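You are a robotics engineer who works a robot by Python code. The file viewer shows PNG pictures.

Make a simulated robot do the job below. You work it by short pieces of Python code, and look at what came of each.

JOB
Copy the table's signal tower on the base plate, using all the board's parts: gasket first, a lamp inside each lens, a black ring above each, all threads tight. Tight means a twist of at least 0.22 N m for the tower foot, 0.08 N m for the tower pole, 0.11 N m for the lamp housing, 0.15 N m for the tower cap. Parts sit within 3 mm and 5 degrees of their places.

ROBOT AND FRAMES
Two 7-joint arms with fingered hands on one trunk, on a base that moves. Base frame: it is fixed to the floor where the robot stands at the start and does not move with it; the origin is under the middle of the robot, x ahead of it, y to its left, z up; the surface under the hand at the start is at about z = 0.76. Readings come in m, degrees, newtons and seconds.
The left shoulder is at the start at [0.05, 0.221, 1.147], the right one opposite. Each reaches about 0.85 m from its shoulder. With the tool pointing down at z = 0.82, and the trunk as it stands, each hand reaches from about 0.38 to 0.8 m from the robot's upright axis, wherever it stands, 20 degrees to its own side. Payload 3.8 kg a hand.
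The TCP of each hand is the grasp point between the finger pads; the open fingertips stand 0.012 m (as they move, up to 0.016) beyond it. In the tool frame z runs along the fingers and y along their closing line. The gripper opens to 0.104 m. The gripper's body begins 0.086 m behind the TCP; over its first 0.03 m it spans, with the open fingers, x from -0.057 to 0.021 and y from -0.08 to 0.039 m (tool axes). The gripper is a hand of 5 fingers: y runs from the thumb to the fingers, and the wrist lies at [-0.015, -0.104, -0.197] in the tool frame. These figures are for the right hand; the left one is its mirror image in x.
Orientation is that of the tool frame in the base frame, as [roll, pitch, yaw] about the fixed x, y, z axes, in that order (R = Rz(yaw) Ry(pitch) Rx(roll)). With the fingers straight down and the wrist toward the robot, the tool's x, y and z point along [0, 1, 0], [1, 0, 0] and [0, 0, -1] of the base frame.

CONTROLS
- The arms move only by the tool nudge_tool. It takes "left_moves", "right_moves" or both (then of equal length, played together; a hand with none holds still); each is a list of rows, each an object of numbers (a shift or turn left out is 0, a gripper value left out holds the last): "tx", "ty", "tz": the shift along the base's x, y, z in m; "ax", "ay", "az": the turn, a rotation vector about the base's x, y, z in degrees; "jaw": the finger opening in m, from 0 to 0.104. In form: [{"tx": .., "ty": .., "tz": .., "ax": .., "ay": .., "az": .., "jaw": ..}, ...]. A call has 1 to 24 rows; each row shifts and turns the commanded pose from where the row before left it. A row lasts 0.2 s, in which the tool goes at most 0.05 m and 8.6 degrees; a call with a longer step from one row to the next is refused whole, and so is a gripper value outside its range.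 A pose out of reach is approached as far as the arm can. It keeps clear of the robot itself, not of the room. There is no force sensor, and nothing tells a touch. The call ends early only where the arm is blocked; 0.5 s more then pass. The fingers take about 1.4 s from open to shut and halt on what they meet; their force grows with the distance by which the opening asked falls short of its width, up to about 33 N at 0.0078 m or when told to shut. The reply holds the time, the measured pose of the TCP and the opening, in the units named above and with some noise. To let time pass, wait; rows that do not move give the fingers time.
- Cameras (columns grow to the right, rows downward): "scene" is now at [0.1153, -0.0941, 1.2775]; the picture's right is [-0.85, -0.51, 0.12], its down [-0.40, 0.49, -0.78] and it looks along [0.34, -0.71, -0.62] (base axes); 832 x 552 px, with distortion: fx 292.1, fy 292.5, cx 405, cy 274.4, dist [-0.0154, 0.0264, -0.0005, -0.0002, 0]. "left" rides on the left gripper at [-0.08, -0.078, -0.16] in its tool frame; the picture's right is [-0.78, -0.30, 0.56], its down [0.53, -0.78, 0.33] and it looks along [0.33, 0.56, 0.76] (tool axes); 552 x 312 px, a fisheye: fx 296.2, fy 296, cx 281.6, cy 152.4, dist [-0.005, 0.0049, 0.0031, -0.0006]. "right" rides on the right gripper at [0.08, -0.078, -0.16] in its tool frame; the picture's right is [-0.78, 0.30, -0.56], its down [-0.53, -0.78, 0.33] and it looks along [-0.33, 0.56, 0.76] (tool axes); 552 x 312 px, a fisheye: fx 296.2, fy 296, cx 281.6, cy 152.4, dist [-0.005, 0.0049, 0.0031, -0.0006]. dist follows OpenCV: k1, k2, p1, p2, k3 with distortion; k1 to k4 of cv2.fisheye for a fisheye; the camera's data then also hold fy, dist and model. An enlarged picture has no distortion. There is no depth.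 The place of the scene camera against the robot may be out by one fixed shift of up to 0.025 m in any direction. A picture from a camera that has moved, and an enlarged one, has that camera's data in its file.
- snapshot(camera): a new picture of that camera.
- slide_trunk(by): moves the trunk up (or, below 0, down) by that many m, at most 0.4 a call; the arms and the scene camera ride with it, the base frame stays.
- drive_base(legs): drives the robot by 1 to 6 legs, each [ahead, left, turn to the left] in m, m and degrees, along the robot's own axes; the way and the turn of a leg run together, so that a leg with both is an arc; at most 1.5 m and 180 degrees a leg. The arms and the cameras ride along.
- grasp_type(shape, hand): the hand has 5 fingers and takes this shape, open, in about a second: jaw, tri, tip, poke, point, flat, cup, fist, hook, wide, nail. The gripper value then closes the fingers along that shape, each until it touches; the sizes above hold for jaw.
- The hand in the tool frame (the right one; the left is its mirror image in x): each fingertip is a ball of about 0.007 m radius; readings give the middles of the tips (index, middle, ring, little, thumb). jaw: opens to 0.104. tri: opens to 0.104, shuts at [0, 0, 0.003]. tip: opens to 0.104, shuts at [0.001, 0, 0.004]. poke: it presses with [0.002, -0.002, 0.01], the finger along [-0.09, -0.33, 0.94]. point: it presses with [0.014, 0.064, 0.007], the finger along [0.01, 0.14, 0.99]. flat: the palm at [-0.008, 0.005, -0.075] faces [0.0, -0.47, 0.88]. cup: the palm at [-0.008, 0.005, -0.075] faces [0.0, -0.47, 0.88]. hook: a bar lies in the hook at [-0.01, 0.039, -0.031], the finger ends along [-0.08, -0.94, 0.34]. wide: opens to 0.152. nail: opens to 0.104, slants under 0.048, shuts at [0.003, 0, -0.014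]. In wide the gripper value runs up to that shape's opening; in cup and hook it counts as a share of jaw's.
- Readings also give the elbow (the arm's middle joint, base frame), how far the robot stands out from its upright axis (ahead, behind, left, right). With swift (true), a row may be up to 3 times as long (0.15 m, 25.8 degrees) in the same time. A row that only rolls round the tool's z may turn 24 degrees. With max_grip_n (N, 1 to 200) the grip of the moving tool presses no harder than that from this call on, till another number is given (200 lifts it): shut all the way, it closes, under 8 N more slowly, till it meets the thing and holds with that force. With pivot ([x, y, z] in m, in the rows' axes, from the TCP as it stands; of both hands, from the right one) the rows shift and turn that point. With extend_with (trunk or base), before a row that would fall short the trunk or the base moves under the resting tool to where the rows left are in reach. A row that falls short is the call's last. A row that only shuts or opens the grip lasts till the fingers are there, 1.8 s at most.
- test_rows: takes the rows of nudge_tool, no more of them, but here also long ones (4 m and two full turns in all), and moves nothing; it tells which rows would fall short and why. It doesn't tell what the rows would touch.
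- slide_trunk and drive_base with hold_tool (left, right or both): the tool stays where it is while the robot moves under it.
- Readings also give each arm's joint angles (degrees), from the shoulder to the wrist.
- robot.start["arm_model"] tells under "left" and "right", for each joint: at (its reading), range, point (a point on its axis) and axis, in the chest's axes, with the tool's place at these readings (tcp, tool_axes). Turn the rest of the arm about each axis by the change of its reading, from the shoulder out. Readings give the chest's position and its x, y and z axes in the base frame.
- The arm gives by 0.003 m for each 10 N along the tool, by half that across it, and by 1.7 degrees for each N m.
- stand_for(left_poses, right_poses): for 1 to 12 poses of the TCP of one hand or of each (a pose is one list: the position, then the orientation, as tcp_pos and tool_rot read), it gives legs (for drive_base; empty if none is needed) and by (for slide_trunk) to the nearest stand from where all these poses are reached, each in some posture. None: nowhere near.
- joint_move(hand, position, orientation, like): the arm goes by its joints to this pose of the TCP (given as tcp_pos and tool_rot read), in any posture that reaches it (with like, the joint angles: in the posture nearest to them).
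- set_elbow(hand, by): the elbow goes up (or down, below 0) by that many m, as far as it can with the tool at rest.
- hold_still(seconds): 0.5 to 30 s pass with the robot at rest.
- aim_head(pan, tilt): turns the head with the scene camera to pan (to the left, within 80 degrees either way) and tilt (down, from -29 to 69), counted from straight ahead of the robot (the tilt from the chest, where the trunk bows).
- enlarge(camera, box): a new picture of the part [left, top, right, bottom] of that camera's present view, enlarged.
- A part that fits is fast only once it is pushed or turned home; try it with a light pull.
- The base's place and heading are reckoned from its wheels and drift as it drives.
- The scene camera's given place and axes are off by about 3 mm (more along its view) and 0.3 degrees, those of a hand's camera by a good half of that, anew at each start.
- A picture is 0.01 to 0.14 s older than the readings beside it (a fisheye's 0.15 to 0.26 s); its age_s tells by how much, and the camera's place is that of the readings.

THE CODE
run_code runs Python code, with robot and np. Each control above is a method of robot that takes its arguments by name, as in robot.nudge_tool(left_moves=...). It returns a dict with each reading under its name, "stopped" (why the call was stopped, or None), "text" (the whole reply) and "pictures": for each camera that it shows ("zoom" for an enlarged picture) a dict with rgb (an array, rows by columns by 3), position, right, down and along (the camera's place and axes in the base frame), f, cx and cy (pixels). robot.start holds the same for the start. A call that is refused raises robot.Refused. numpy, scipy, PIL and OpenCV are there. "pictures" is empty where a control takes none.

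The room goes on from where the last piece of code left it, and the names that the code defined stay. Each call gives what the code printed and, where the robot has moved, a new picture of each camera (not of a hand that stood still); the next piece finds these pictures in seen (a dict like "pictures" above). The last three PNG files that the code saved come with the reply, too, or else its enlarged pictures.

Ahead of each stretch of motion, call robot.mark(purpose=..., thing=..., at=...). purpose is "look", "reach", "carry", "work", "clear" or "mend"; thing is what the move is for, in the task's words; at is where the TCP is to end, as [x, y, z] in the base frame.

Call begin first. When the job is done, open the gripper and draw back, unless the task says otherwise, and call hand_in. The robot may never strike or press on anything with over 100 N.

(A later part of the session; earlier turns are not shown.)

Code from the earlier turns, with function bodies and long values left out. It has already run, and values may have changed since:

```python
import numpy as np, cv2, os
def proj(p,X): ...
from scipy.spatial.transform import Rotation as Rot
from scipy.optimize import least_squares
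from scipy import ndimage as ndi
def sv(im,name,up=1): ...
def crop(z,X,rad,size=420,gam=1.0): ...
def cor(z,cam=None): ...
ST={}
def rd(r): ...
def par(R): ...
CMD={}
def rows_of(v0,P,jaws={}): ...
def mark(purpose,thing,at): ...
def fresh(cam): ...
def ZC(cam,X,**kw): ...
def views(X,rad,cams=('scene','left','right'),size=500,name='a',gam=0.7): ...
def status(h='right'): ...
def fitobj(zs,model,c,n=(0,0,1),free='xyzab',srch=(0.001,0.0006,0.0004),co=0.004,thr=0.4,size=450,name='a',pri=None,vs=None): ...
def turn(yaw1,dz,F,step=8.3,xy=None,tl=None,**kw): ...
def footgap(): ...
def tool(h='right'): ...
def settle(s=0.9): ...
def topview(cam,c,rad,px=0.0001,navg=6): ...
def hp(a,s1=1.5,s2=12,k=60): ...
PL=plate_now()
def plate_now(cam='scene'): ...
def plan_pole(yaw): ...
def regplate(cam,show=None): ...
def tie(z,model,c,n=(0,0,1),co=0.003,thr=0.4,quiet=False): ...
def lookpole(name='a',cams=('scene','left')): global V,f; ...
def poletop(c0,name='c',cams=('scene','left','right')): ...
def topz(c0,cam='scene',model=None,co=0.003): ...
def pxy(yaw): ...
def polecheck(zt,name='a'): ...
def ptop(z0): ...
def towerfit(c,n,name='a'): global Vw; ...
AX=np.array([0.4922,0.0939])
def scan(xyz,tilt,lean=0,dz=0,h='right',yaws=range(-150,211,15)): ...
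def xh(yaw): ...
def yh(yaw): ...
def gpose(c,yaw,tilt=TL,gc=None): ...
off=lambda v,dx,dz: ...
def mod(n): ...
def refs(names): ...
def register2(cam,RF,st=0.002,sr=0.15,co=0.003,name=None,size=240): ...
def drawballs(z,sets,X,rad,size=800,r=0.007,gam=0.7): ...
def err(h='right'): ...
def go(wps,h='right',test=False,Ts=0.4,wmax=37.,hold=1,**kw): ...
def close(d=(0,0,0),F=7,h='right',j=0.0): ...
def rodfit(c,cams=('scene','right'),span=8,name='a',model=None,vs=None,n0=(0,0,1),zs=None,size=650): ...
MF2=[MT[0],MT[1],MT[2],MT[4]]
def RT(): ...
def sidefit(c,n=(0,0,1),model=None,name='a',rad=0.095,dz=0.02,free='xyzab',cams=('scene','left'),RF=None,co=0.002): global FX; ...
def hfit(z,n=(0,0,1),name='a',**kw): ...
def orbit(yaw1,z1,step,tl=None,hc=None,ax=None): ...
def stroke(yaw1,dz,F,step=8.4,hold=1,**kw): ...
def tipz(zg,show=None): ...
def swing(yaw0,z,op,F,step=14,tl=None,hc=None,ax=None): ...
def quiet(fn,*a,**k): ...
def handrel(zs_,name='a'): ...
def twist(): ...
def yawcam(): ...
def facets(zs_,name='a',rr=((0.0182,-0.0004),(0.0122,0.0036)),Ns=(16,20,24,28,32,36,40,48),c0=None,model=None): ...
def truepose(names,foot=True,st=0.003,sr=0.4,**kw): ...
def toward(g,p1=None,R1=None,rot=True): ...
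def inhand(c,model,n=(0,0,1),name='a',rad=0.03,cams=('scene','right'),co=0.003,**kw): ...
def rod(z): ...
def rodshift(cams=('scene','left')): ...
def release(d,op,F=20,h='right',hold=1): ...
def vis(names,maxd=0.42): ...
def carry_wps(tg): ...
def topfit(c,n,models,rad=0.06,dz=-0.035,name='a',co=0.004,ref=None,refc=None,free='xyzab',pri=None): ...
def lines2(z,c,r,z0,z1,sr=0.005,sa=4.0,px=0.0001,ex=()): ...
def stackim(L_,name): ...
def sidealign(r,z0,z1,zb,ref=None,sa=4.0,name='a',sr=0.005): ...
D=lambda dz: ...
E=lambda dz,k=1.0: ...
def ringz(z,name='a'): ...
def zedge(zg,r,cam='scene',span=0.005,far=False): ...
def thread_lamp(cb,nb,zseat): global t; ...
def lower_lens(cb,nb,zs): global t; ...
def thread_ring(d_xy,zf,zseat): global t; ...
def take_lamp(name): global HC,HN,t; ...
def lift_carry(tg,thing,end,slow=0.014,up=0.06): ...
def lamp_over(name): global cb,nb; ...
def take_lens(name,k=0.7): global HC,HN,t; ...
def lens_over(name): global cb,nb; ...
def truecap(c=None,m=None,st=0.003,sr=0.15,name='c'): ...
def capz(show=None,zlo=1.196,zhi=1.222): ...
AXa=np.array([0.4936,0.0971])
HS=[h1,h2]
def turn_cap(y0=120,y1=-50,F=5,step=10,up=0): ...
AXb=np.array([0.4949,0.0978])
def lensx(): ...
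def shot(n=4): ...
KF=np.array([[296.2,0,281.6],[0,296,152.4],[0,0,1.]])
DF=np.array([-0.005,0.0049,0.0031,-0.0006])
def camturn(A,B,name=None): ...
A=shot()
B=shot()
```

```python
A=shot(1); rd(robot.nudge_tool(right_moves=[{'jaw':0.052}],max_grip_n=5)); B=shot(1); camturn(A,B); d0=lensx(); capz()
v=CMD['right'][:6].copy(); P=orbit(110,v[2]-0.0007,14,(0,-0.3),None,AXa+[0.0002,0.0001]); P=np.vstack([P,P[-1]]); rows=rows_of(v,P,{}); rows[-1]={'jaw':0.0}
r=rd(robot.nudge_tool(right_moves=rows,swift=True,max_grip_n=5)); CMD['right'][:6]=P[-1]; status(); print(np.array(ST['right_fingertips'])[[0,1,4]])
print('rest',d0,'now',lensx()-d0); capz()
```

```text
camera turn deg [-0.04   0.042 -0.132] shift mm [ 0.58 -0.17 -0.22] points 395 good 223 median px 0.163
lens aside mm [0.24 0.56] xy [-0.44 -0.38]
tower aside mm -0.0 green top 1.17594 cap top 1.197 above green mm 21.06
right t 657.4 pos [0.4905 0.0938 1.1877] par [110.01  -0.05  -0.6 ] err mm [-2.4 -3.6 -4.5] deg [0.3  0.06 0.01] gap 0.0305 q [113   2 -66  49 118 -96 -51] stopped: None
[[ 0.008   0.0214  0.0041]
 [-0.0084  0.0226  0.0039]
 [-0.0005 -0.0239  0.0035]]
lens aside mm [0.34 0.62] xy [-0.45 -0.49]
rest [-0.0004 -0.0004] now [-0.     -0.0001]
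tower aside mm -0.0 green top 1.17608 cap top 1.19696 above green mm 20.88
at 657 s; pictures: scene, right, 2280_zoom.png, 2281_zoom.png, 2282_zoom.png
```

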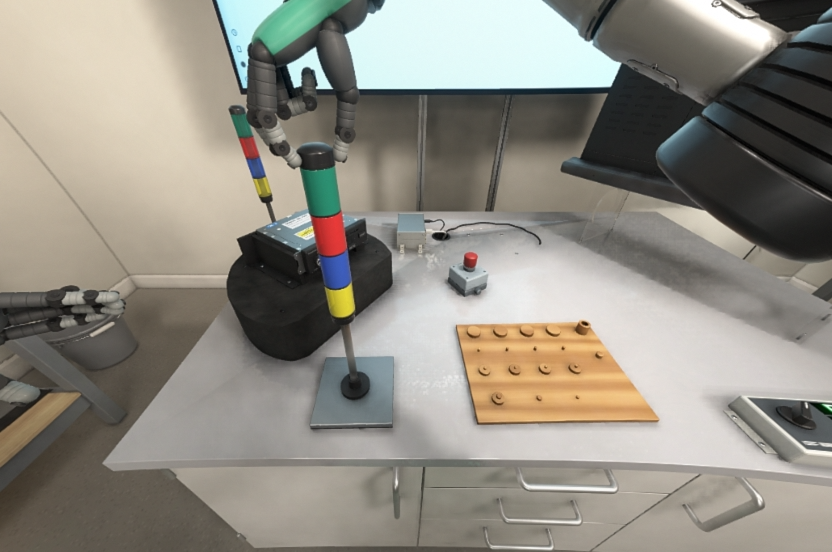

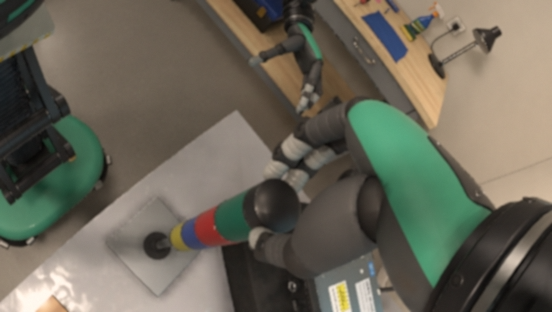

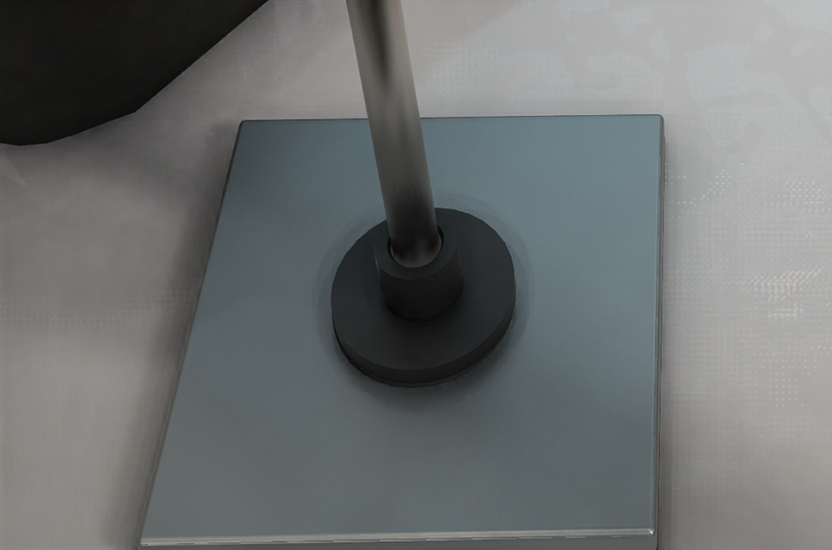

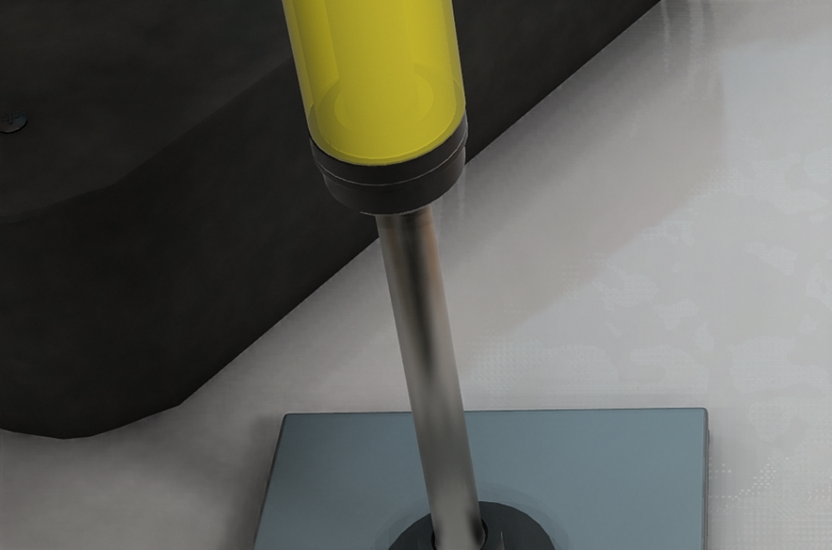

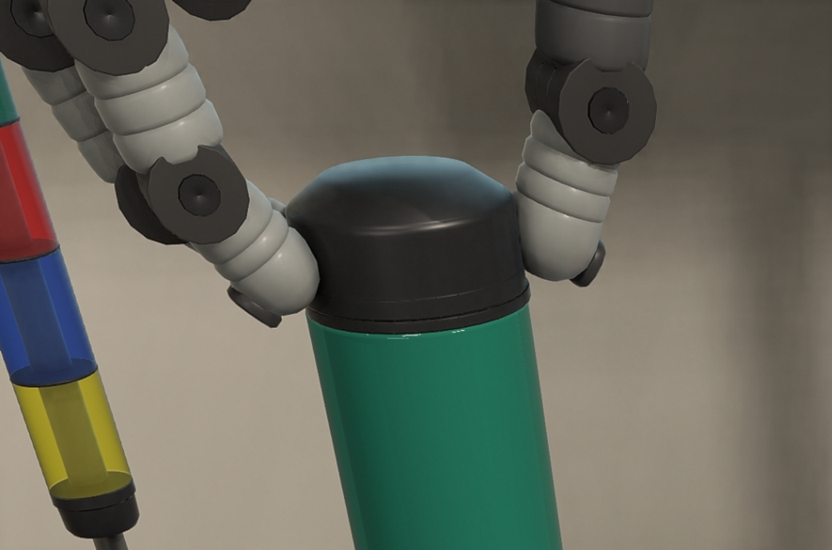

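```python
stroke(45,0.0012,5,step=8.4,hold=2,tl=(0,-0.3),ax=np.array([0.4945,0.0976])); HS.append(capz()); print('off',lensx()-d0); plate_now()
_=views([*AX,1.18],0.028,size=650,name='b')
```

```text
right t 659.7 pos [0.4917 0.0957 1.1893] par [45.16  0.03 -0.62] err mm [-2.6 -2.8 -4.2] deg [ 0.25 -0.2   0.16] gap 0.029 q [126  17 -83  83  99 -73  26] stopped: None
[[ 0.0098  0.0209  0.004 ]
 [-0.009   0.0207  0.0034]
 [-0.0012 -0.024   0.0034]]
tower aside mm -0.38 green top 1.17636 cap top 1.19696 above green mm 20.6
lens aside mm [-0.52 -0.12] xy [-0.11  0.51]
off [0.0003 0.0009]
plate [ 0.08 -0.28] -0.05 inliers 111
at 660 s; pictures: scene, right, b.png
```

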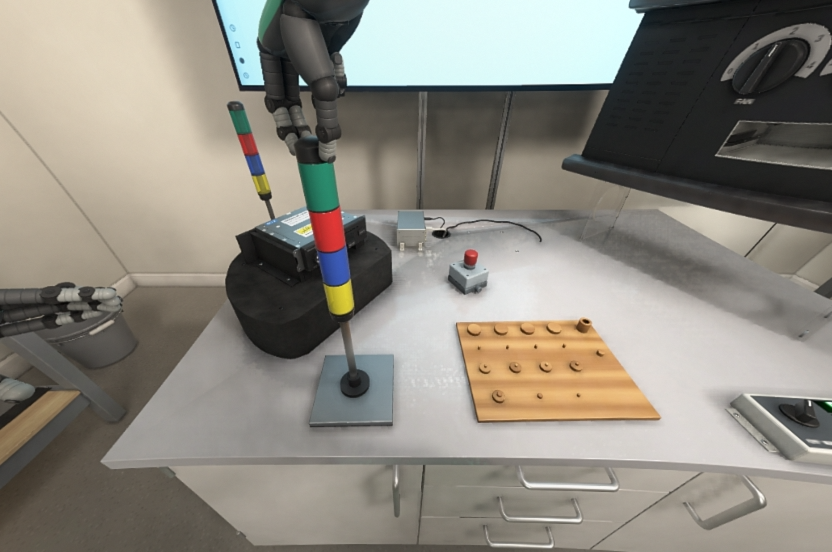

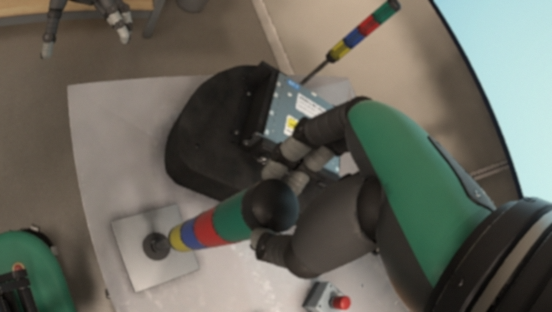

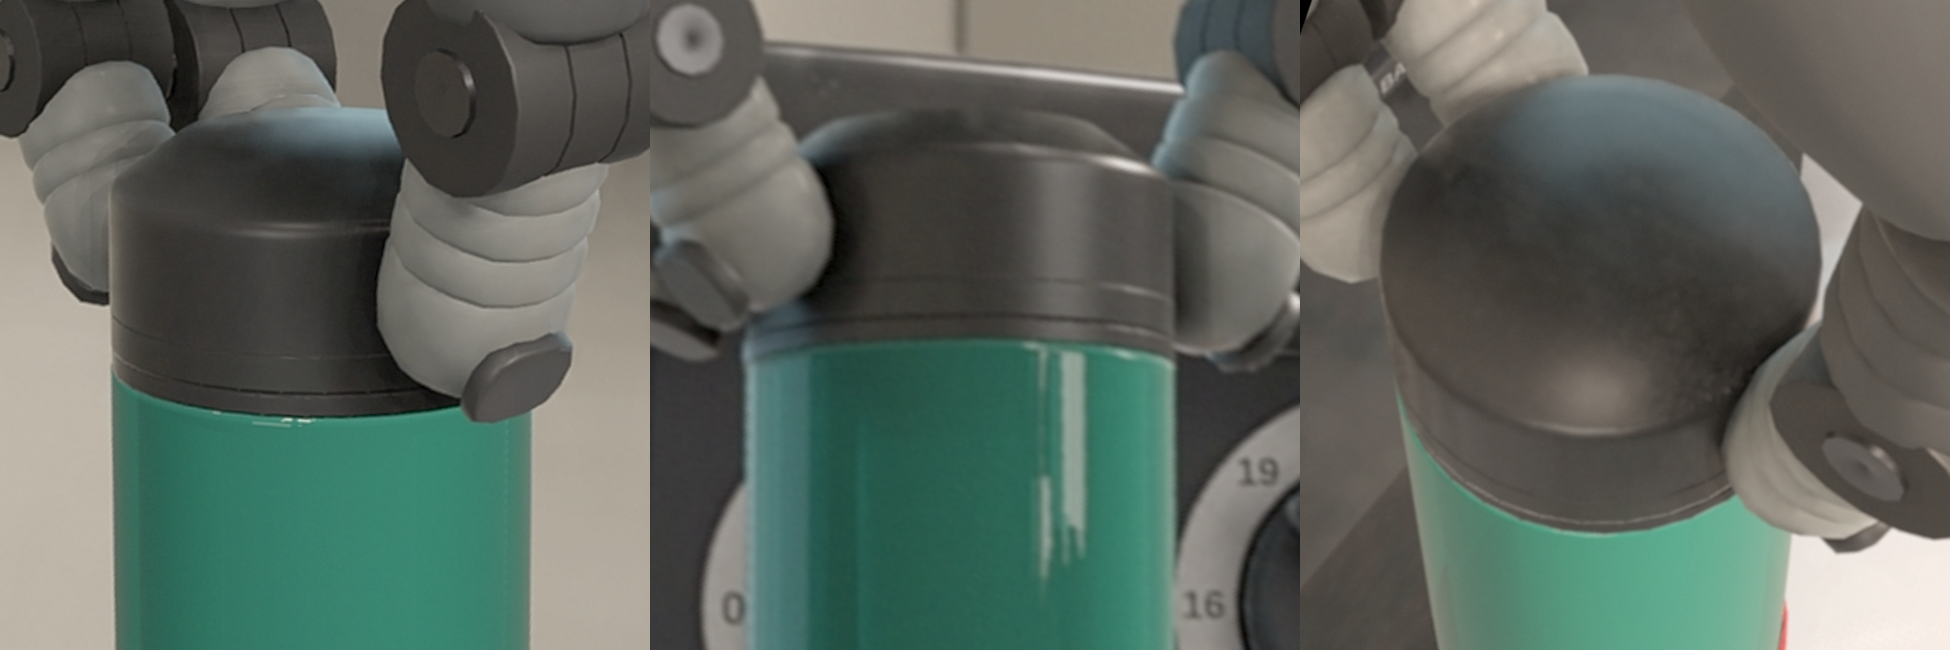

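```python
def capfacet(name=None):
    p,R=tool(); c0=np.r_[rod(1.18)[:2],1.1778]; z=views(c0+[0,0,0.008],0.03,cams=('right',),name=None)['right']
    f=quiet(fitobj,[z],[('c',0.0138,0.018,((80,280),)),('s',0.0182,0.003,0.011),('c',-0.0018,0.0183,((-60,40),))],c0,(0,0,1),free='xyz',co=0.004,name=None); c=f['c']
    q=crop(cor(ZC('right',c+[0,0,0.008],half=44)),c+[0,0,0.008],0.025,900); im=q['rgb'].astype(np.float32); g=ndi.gaussian_filter(np.sqrt(im.mean(2)+2),1.5)
    if name: sv((255*(im/255.)**0.5).astype(np.uint8),name)
    a0=np.arctan2(*(q['position']-c)[1::-1]); out=[]
    for r,dz,lo,hi in ((0.0181,0.0138,80,280),(0.0182,0.0,-60,50),(0.0184,-0.0018,-60,50)):
        th=a0+np.radians(np.arange(lo,hi,0.5)); s=np.arange(-0.0006,0.00061,0.00002); P=c+np.stack([np.outer(np.cos(th),r+s),np.outer(np.sin(th),r+s),np.full((len(th),len(s)),dz)],2)
        uv=proj(q,P.reshape(-1,3)); I=ndi.map_coordinates(g,uv.T[::-1],order=1).reshape(len(th),-1); G=np.abs(np.gradient(I,axis=1)); W=np.clip(G-0.6*G.max(1,keepdims=True),0,None)
        e=(W@s)/W.sum(1); w=np.clip(G.max(1),0,np.percentile(G.max(1),70))**2; e=e-ndi.gaussian_filter1d(e*w,16)/ndi.gaussian_filter1d(w,16); w=w*(np.abs(e)<0.00015)
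        A_={N:2*(w*e*np.exp(1j*N*th)).sum()/w.sum() for N in (20,24,28,32,36,40,48)}; print(dz,{N:(round(abs(a)*1e6),round(np.degrees(np.angle(a))/N,1)) for N,a in A_.items()})
capfacet()
AXt=np.array([0.4943,0.0969]); v=CMD['right'][:6].copy(); P=orbit(21,v[2],4.0,(0,-0.3),None,AXt); P[:,:2]+=(1-np.linspace(0,1,len(P)))[:,None]*np.array([-0.0002,-0.0006]); P=np.vstack([v,P,P[-1],P[-1]])
rows=rows_of(v,P,{}); rows[0]={'jaw':0.0}; r=rd(robot.nudge_tool(right_moves=rows,max_grip_n=16)); CMD['right'][:6]=P[-1]; status(); print(np.array(ST['right_fingertips'])[[0,1,4]])
capz(); print('off',lensx()-d0); plate_now(); capfacet('c')
```

```text
0.0138 {20: (15, np.float64(-8.7)), 24: (35, np.float64(-6.5)), 28: (8, np.float64(-5.1)), 32: (24, np.float64(5.1)), 36: (10, np.float64(4.5)), 40: (8, np.float64(-3.7)), 48: (9, np.float64(0.3))}
0.0 {20: (5, np.float64(-0.3)), 24: (7, np.float64(3.2)), 28: (4, np.float64(-5.0)), 32: (18, np.float64(-5.2)), 36: (25, np.float64(3.8)), 40: (7, np.float64(-0.9)), 48: (3, np.float64(3.0))}
-0.0018 {20: (7, np.float64(-0.8)), 24: (10, np.float64(7.5)), 28: (10, np.float64(-2.6)), 32: (38, np.float64(0.1)), 36: (2, np.float64(3.7)), 40: (8, np.float64(4.0)), 48: (7, np.float64(3.7))}
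right t 661.9 pos [0.4927 0.093  1.1893] par [21.45  0.08 -0.54] err mm [-1.7 -4.8 -4.2] deg [ 0.16 -0.2   0.45] gap 0.0273 q [132  14 -89  85  92 -78  54] stopped: None
[[ 0.0088  0.0197  0.0043]
 [-0.0089  0.0202  0.0041]
 [ 0.0001 -0.023   0.003 ]]
tower aside mm -0.3 green top 1.17642 cap top 1.21826 above green mm 41.84
lens aside mm [-0.32 -0.24] xy [0.09 0.36]
off [0.0005 0.0007]
plate [ 0.08 -0.24] -0.01 inliers 111
0.0138 {20: (3, np.float64(1.3)), 24: (3, np.float64(-5.5)), 28: (4, np.float64(3.5)), 32: (36, np.float64(5.2)), 36: (5, np.float64(0.1)), 40: (3, np.float64(0.2)), 48: (4, np.float64(-2.7))}
0.0 {20: (16, np.float64(-1.8)), 24: (7, np.float64(-2.1)), 28: (11, np.float64(-1.0)), 32: (27, np.float64(5.3)), 36: (15, np.float64(2.1)), 40: (5, np.float64(-3.8)), 48: (6, np.float64(-1.1))}
-0.0018 {20: (6, np.float64(-6.0)), 24: (17, np.float64(-3.3)), 28: (12, np.float64(0.3)), 32: (32, np.float64(-1.1)), 36: (8, np.float64(-1.5)), 40: (10, np.float64(0.6)), 48: (5, np.float64(1.9))}
at 662 s; pictures: scene, right, c.png
```

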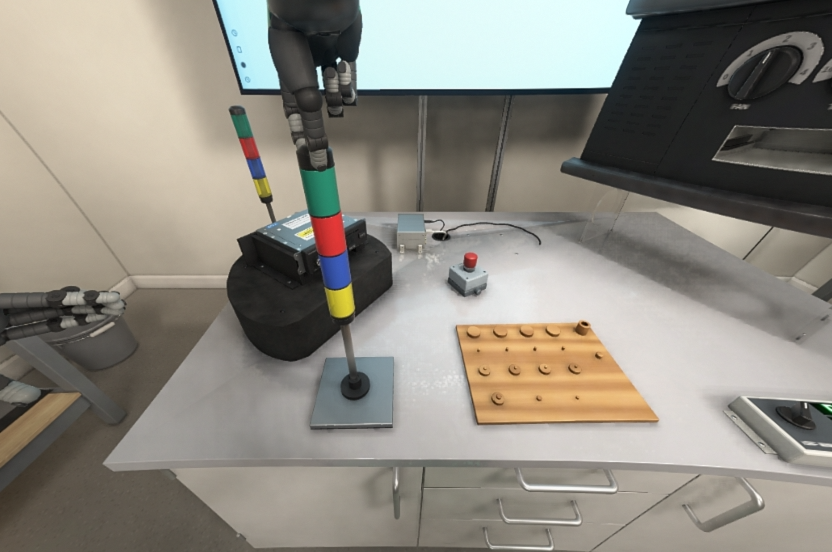

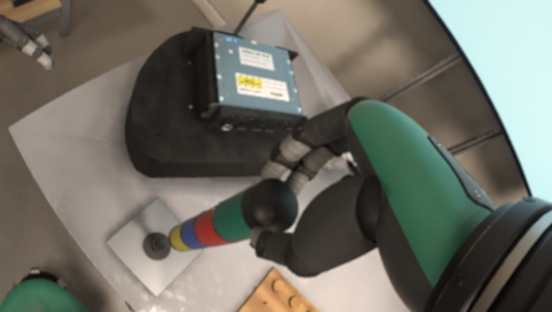

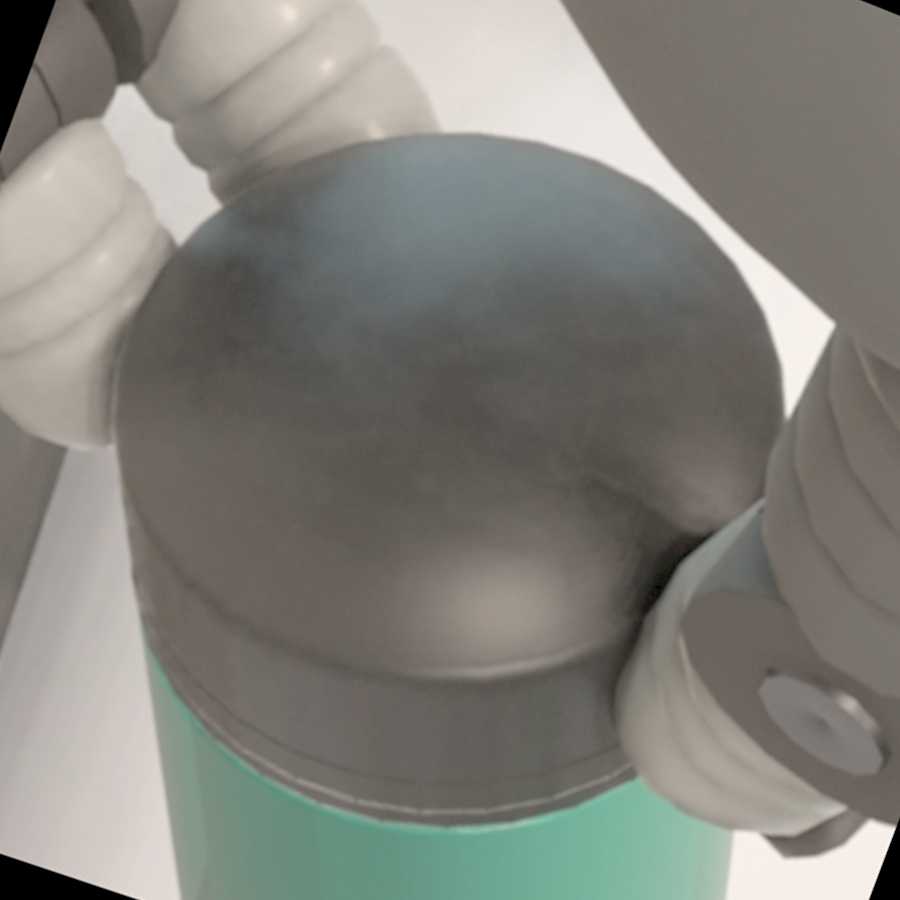

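```python
AXt=np.array([0.4940,0.0965]); stroke(14,0,16,step=3.5,hold=2,tl=(0,-0.3),ax=AXt); print('off',lensx()-d0); plate_now(); capfacet()
```

```text
right t 663.1 pos [0.4925 0.0932 1.1888] par [14.46  0.05 -0.49] err mm [-1.7 -4.2 -4.7] deg [ 0.1  -0.18  0.46] gap 0.027 q [133  12 -90  84  91 -81  60] stopped: None
[[ 0.0088  0.0197  0.0043]
 [-0.0089  0.0202  0.0041]
 [ 0.0001 -0.023   0.003 ]]
lens aside mm [0.48 0.32] xy [-0.1  -0.53]
off [ 0.0003 -0.0002]
plate [ 0.02 -0.17] -0.01 inliers 114
0.0138 {20: (1, np.float64(-0.5)), 24: (5, np.float64(1.8)), 28: (5, np.float64(-4.4)), 32: (36, np.float64(-2.0)), 36: (3, np.float64(1.9)), 40: (9, np.float64(2.2)), 48: (6, np.float64(-2.7))}
0.0 {20: (13, np.float64(-4.9)), 24: (1, np.float64(5.4)), 28: (9, np.float64(6.0)), 32: (36, np.float64(-1.6)), 36: (7, np.float64(-3.8)), 40: (13, np.float64(-1.5)), 48: (6, np.float64(1.6))}
-0.0018 {20: (6, np.float64(0.0)), 24: (7, np.float64(-5.2)), 28: (14, np.float64(0.5)), 32: (30, np.float64(-3.2)), 36: (7, np.float64(-4.1)), 40: (8, np.float64(-2.0)), 48: (3, np.float64(-3.7))}
at 663 s; pictures: scene, right, 2325_zoom.png, 2326_zoom.png, 2327_zoom.png
```

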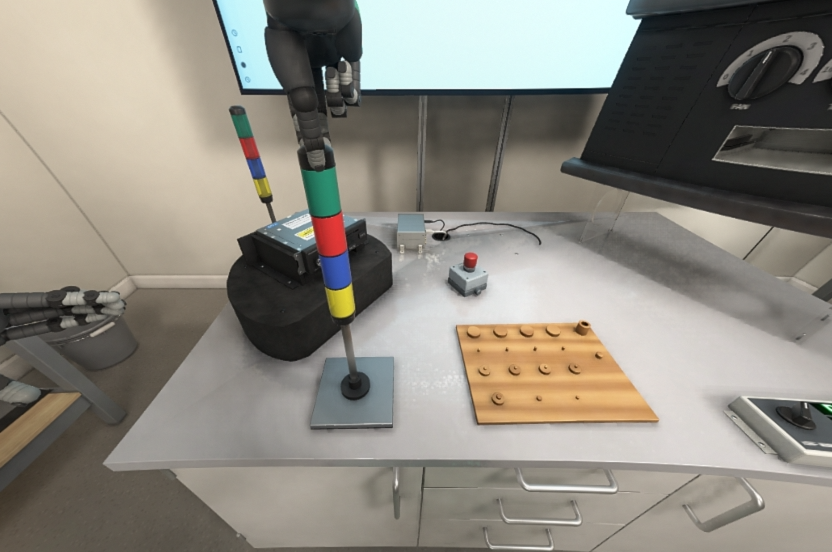

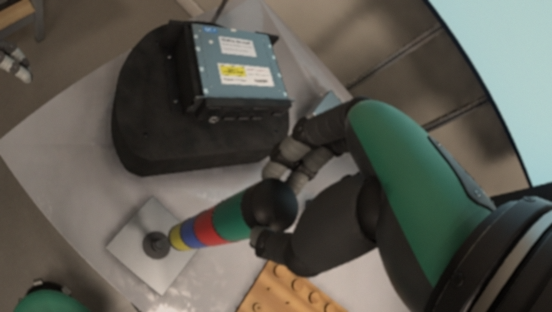

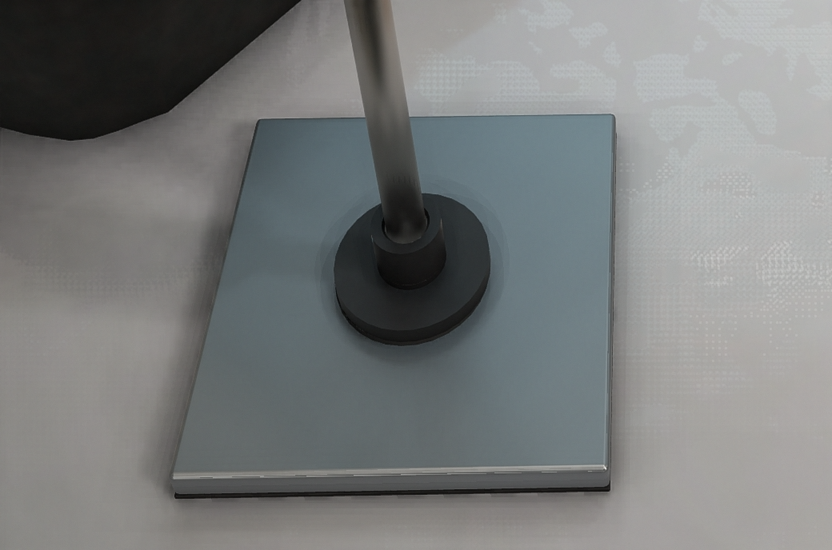

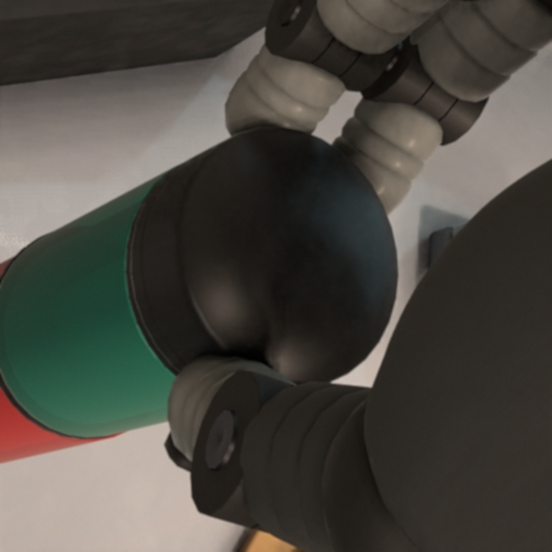

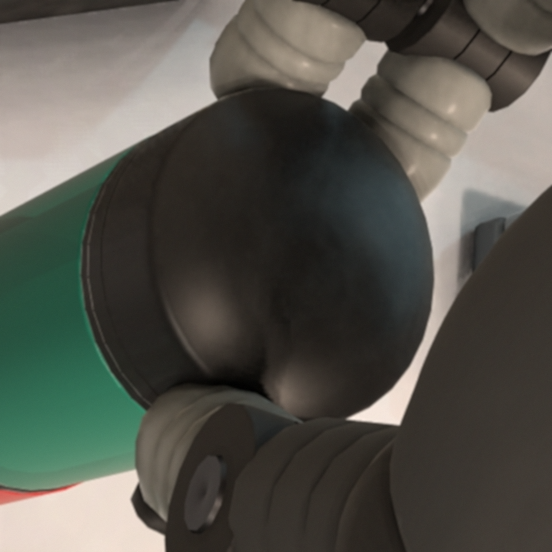

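```python
stroke(-4,0,16,step=4.5,hold=2,tl=(0,-0.3),ax=np.array([0.4940,0.0966])); print('off',lensx()-d0); plate_now(); capfacet(); _=views([*AX,1.18],0.03,size=600,name='b')
```

```text
right t 664.6 pos [0.4932 0.093  1.1896] par [-3.43  0.07 -0.52] err mm [-1.4 -4.4 -3.9] deg [ 0.05 -0.23  0.57] gap 0.0268 q [137   6 -94  80  91 -89  76] stopped: None
[[ 0.0093  0.0209  0.0042]
 [-0.0089  0.0202  0.0041]
 [ 0.0017 -0.0227  0.0032]]
lens aside mm [ 0.5  -0.36] xy [ 0.57 -0.35]
off [0.001 0.   ]
plate [ 0.18 -0.25] -0.02 inliers 109
0.0138 {20: (5, np.float64(9.0)), 24: (10, np.float64(-3.5)), 28: (8, np.float64(1.5)), 32: (29, np.float64(2.2)), 36: (4, np.float64(2.5)), 40: (7, np.float64(3.4)), 48: (8, np.float64(1.8))}
0.0 {20: (5, np.float64(3.5)), 24: (4, np.float64(0.3)), 28: (12, np.float64(-2.5)), 32: (38, np.float64(2.2)), 36: (11, np.float64(-1.5)), 40: (5, np.float64(-4.2)), 48: (8, np.float64(0.9))}
-0.0018 {20: (6, np.float64(-5.4)), 24: (4, np.float64(-1.1)), 28: (22, np.float64(0.8)), 32: (30, np.float64(-5.2)), 36: (7, np.float64(1.9)), 40: (10, np.float64(-2.6)), 48: (4, np.float64(-1.0))}
at 665 s; pictures: scene, right, b.png
```

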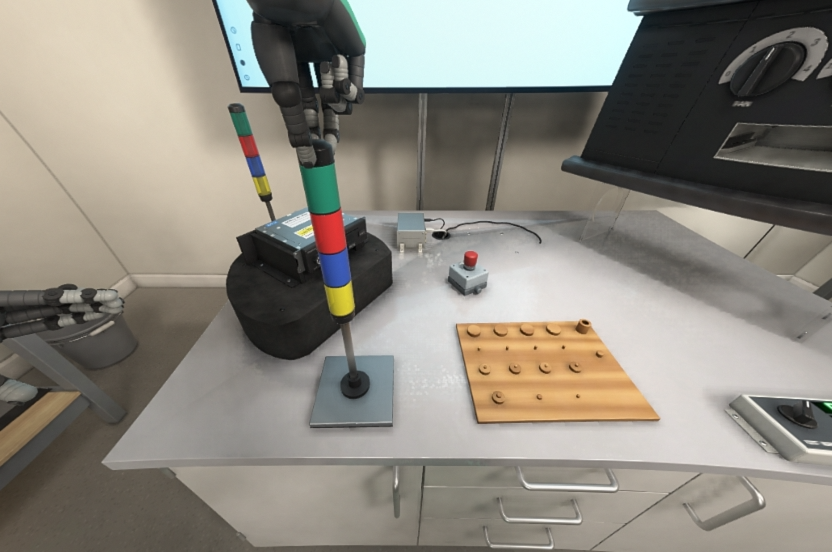

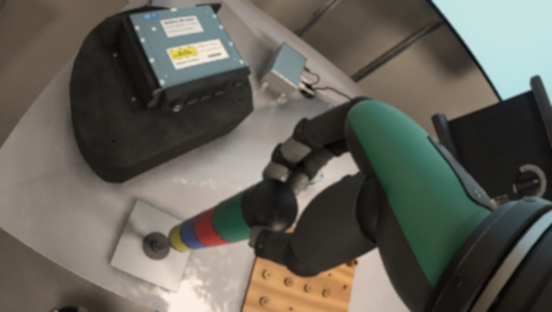

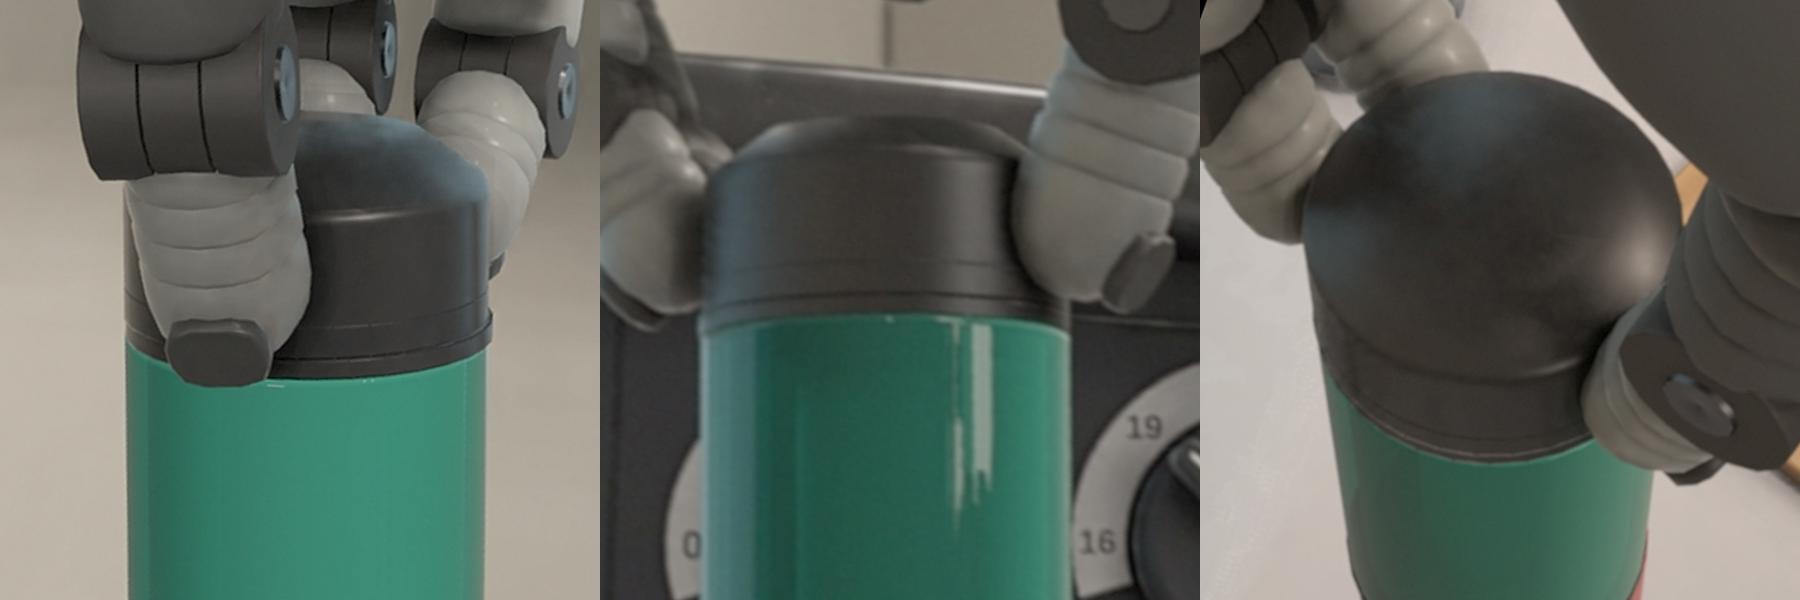

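```python
A=shot(1); aF=truepose([],foot=True); y0=par(tool()[1])[0]
mark('clear','tower cap',CMD['right'][:3]); rd(robot.nudge_tool(right_moves=[{'jaw':0.052},{},{}],max_grip_n=16)); status(); B=shot(1)
w=camturn(A,B,'c'); print('twist N m',-w/1.7,'by readings',(y0-par(tool()[1])[0])/1.7); aG=truepose([],foot=True); print('off',lensx()-d0); plate_now(); capfacet()
```

```text
reg right [ 0.17  0.46 -0.11] [ 0.04  0.02 -0.  ] [(117, 0.11)]
true [0.4933 0.0934 1.1895] -CMD mm [-1.19 -3.93 -3.98] deg [ 0.098 -0.204  0.572]
right t 666.4 pos [0.4942 0.0928 1.1899] par [-3.84  0.05 -0.57] err mm [-0.3 -4.6 -3.6] deg [ 0.03 -0.27  0.16] gap 0.0511 q [137   6 -94  80  92 -89  77] stopped: None
camera turn deg [-0.025  0.007 -0.31 ] shift mm [0.58 0.21 0.82] points 280 good 137 median px 0.208
twist N m 0.18213698753181834 by readings 0.2404281787700637
reg right [-0.53  0.03 -0.51] [0.06 0.09 0.  ] [(117, 0.11)]
true [0.4937 0.0928 1.1893] -CMD mm [-0.86 -4.55 -4.1 ] deg [ 0.098 -0.181  0.163]
lens aside mm [0.36 0.52] xy [-0.35 -0.48]
off [ 0.0001 -0.0001]
plate [ 0.12 -0.29] -0.02 inliers 113
0.0138 {20: (4, np.float64(-4.0)), 24: (7, np.float64(4.7)), 28: (2, np.float64(3.1)), 32: (32, np.float64(3.0)), 36: (3, np.float64(-2.6)), 40: (2, np.float64(1.4)), 48: (3, np.float64(-3.5))}
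0.0 {20: (0, np.float64(-8.5)), 24: (10, np.float64(-1.8)), 28: (8, np.float64(-2.4)), 32: (32, np.float64(2.7)), 36: (12, np.float64(-1.6)), 40: (10, np.float64(-0.9)), 48: (8, np.float64(-0.3))}
-0.0018 {20: (5, np.float64(5.2)), 24: (8, np.float64(-2.0)), 28: (15, np.float64(-2.0)), 32: (31, np.float64(-4.4)), 36: (9, np.float64(1.8)), 40: (14, np.float64(2.5)), 48: (5, np.float64(3.2))}
at 666 s; pictures: scene, right, c.png
```

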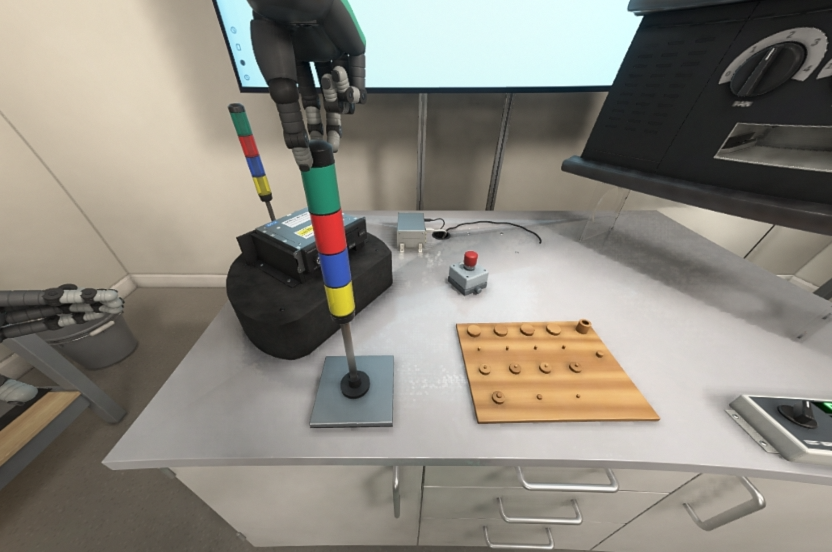

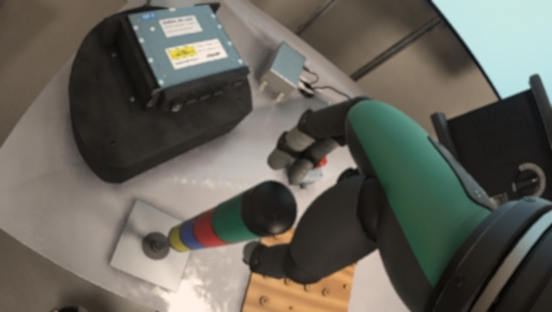

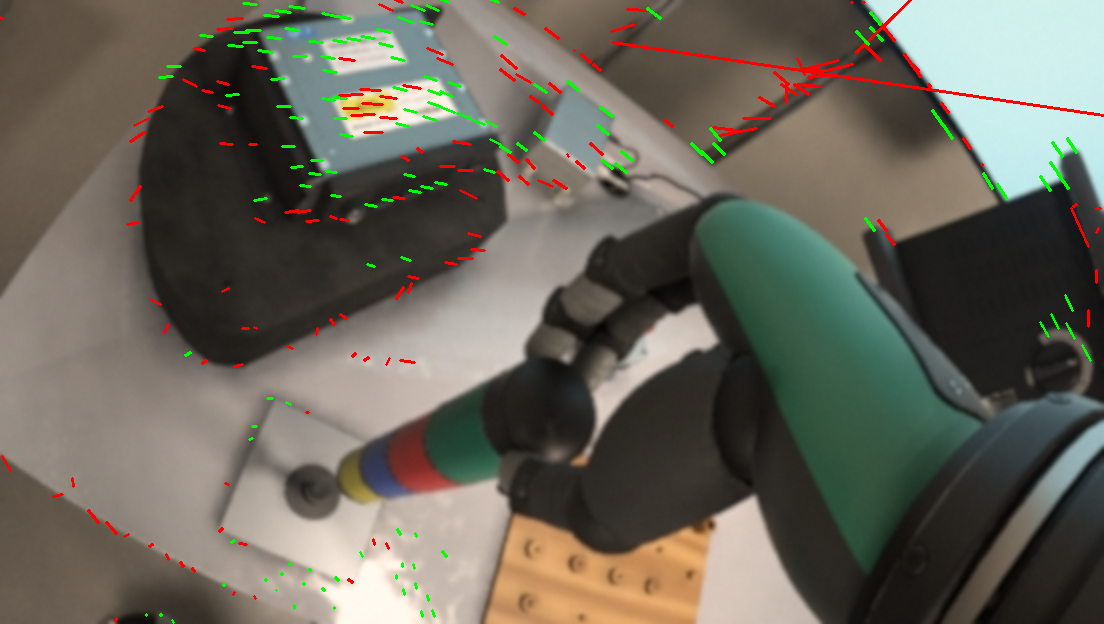

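```python
mark('work','tower cap',[*AX,1.19]); close((-0.0007,0.0001,0),F=17)
stroke(-24,0,17,step=4.5,hold=2,tl=(0,-0.3),ax=np.array([0.4936,0.0974])); print('off',lensx()-d0); plate_now(); capfacet(); _=views([*AX,1.18],0.03,size=600,name='b')
```

```text
right t 668.3 pos [0.4924 0.0937 1.1892] par [-3.73 -0.06 -0.53] err mm [-1.4 -3.8 -4.2] deg [-0.07 -0.22  0.27] gap 0.027 q [138   6 -94  80  92 -89  77] stopped: None
[[ 0.009   0.0199  0.0039]
 [-0.0092  0.0196  0.0042]
 [ 0.0002 -0.0233  0.0029]] [1.1855 1.1852 1.1861]
right t 670.0 pos [0.4932 0.0936 1.1893] par [-23.49   0.17  -0.6 ] err mm [-1.1 -4.4 -4.1] deg [ 0.03 -0.34  0.51] gap 0.0258 q [140  -2 -97  71  94 -98  91] stopped: None
[[ 0.009   0.0199  0.0039]
 [-0.0078  0.0207  0.0039]
 [-0.0033 -0.0229  0.003 ]]
lens aside mm [0.46 0.54] xy [-0.32 -0.57]
off [ 0.0001 -0.0002]
plate [ 0.07 -0.28] -0.02 inliers 115
0.0138 {20: (4, np.float64(-0.1)), 24: (2, np.float64(-4.6)), 28: (5, np.float64(-3.1)), 32: (30, np.float64(4.7)), 36: (8, np.float64(-3.8)), 40: (6, np.float64(0.3)), 48: (4, np.float64(2.2))}
0.0 {20: (4, np.float64(-8.0)), 24: (6, np.float64(7.4)), 28: (10, np.float64(2.8)), 32: (25, np.float64(5.2)), 36: (9, np.float64(-4.8)), 40: (6, np.float64(0.4)), 48: (3, np.float64(1.6))}
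-0.0018 {20: (6, np.float64(0.5)), 24: (6, np.float64(-5.3)), 28: (10, np.float64(0.5)), 32: (31, np.float64(4.8)), 36: (11, np.float64(-1.5)), 40: (5, np.float64(-3.1)), 48: (4, np.float64(1.5))}
at 670 s; pictures: scene, right, b.png
```

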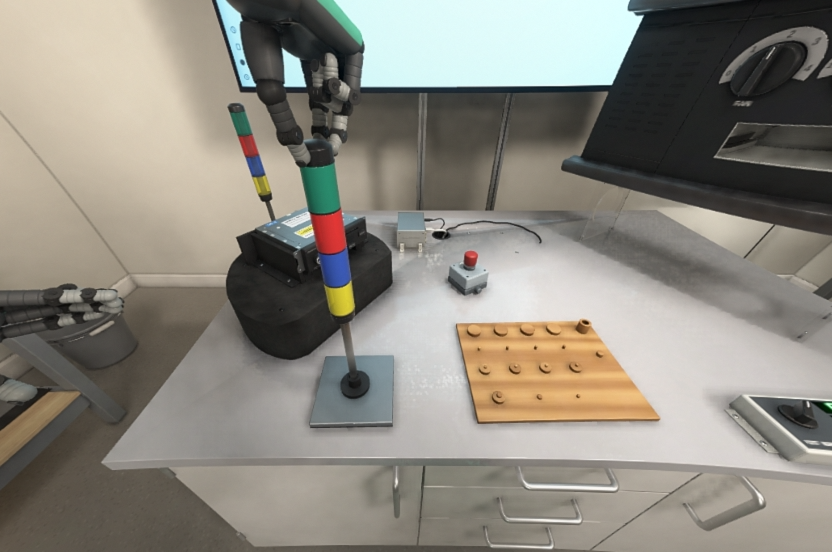

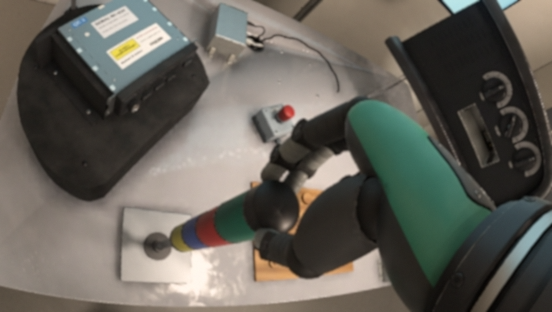

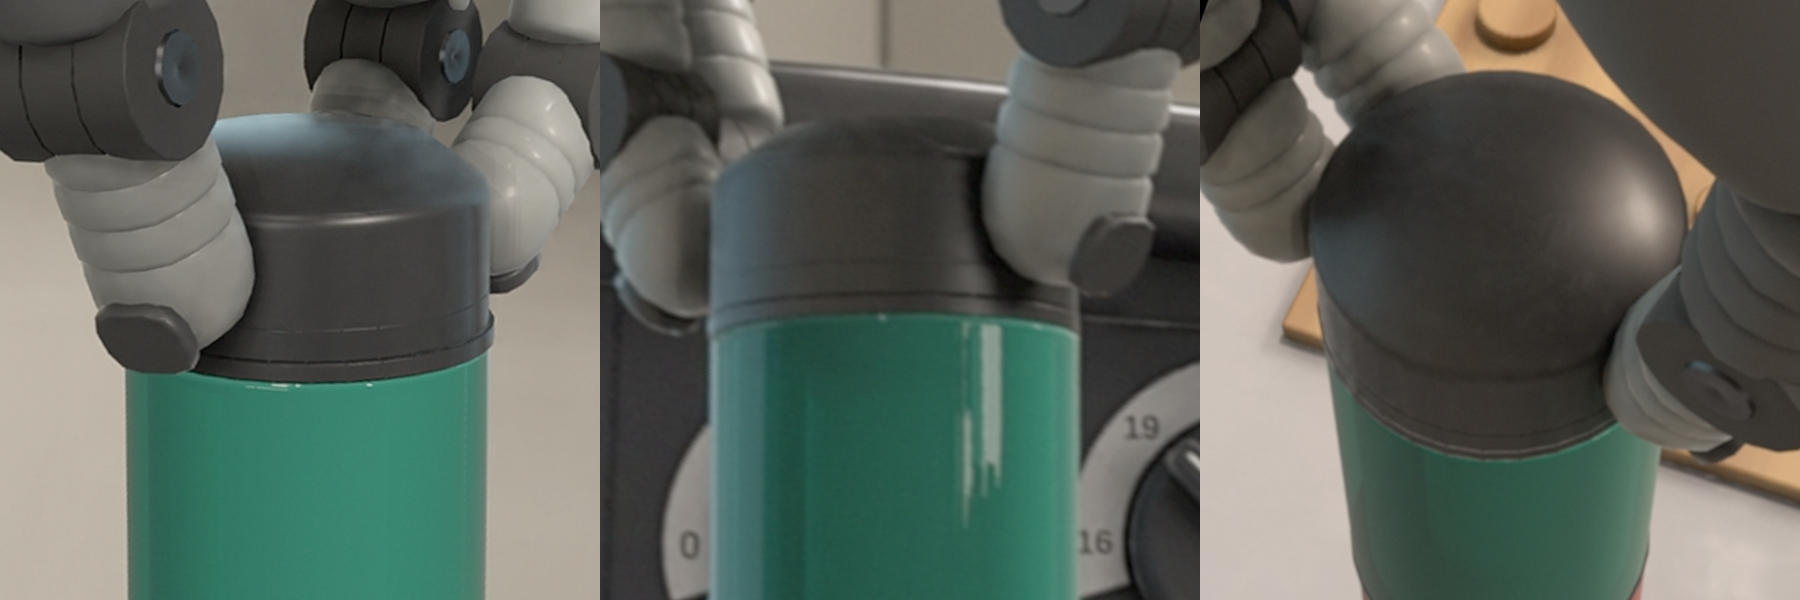

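```python
v=CMD['right'][:6].copy(); P=orbit(-31,v[2],3.5,(0,-0.3),None,np.array([0.4937,0.0977])); P=np.vstack([v,P,P[-1],P[-1]])
rows=rows_of(v,P,{}); rows[0]={'jaw':0.0}; r=rd(robot.nudge_tool(right_moves=rows,max_grip_n=22)); CMD['right'][:6]=P[-1]; status(); print(np.array(ST['right_fingertips'])[[0,1,4]])
print('off',lensx()-d0); plate_now(); capfacet(); _=views([*AX,1.18],0.03,size=600,name='b')
```

```text
right t 671.3 pos [0.4929 0.0929 1.1893] par [-30.35  -0.06  -0.41] err mm [-1.6 -5.2 -4.2] deg [-0.1  -0.06  0.65] gap 0.0246 q [ 140   -5  -98   67   95 -102   95] stopped: None
[[ 0.0091  0.0201  0.0036]
 [-0.0099  0.0196  0.0043]
 [-0.0008 -0.0227  0.0031]]
lens aside mm [0.66 0.3 ] xy [-0.   -0.69]
off [ 0.0004 -0.0003]
plate [ 0.09 -0.27] -0.02 inliers 114
0.0138 {20: (26, np.float64(6.3)), 24: (12, np.float64(-0.1)), 28: (14, np.float64(5.3)), 32: (24, np.float64(4.3)), 36: (16, np.float64(2.7)), 40: (13, np.float64(-1.3)), 48: (4, np.float64(-3.1))}
0.0 {20: (8, np.float64(-1.2)), 24: (9, np.float64(5.6)), 28: (10, np.float64(2.3)), 32: (30, np.float64(3.8)), 36: (13, np.float64(-4.4)), 40: (3, np.float64(4.1)), 48: (7, np.float64(2.6))}
-0.0018 {20: (2, np.float64(-7.7)), 24: (1, np.float64(-4.0)), 28: (11, np.float64(-1.4)), 32: (19, np.float64(2.1)), 36: (11, np.float64(-4.3)), 40: (10, np.float64(0.5)), 48: (7, np.float64(-0.8))}
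at 671 s; pictures: scene, right, b.png
```

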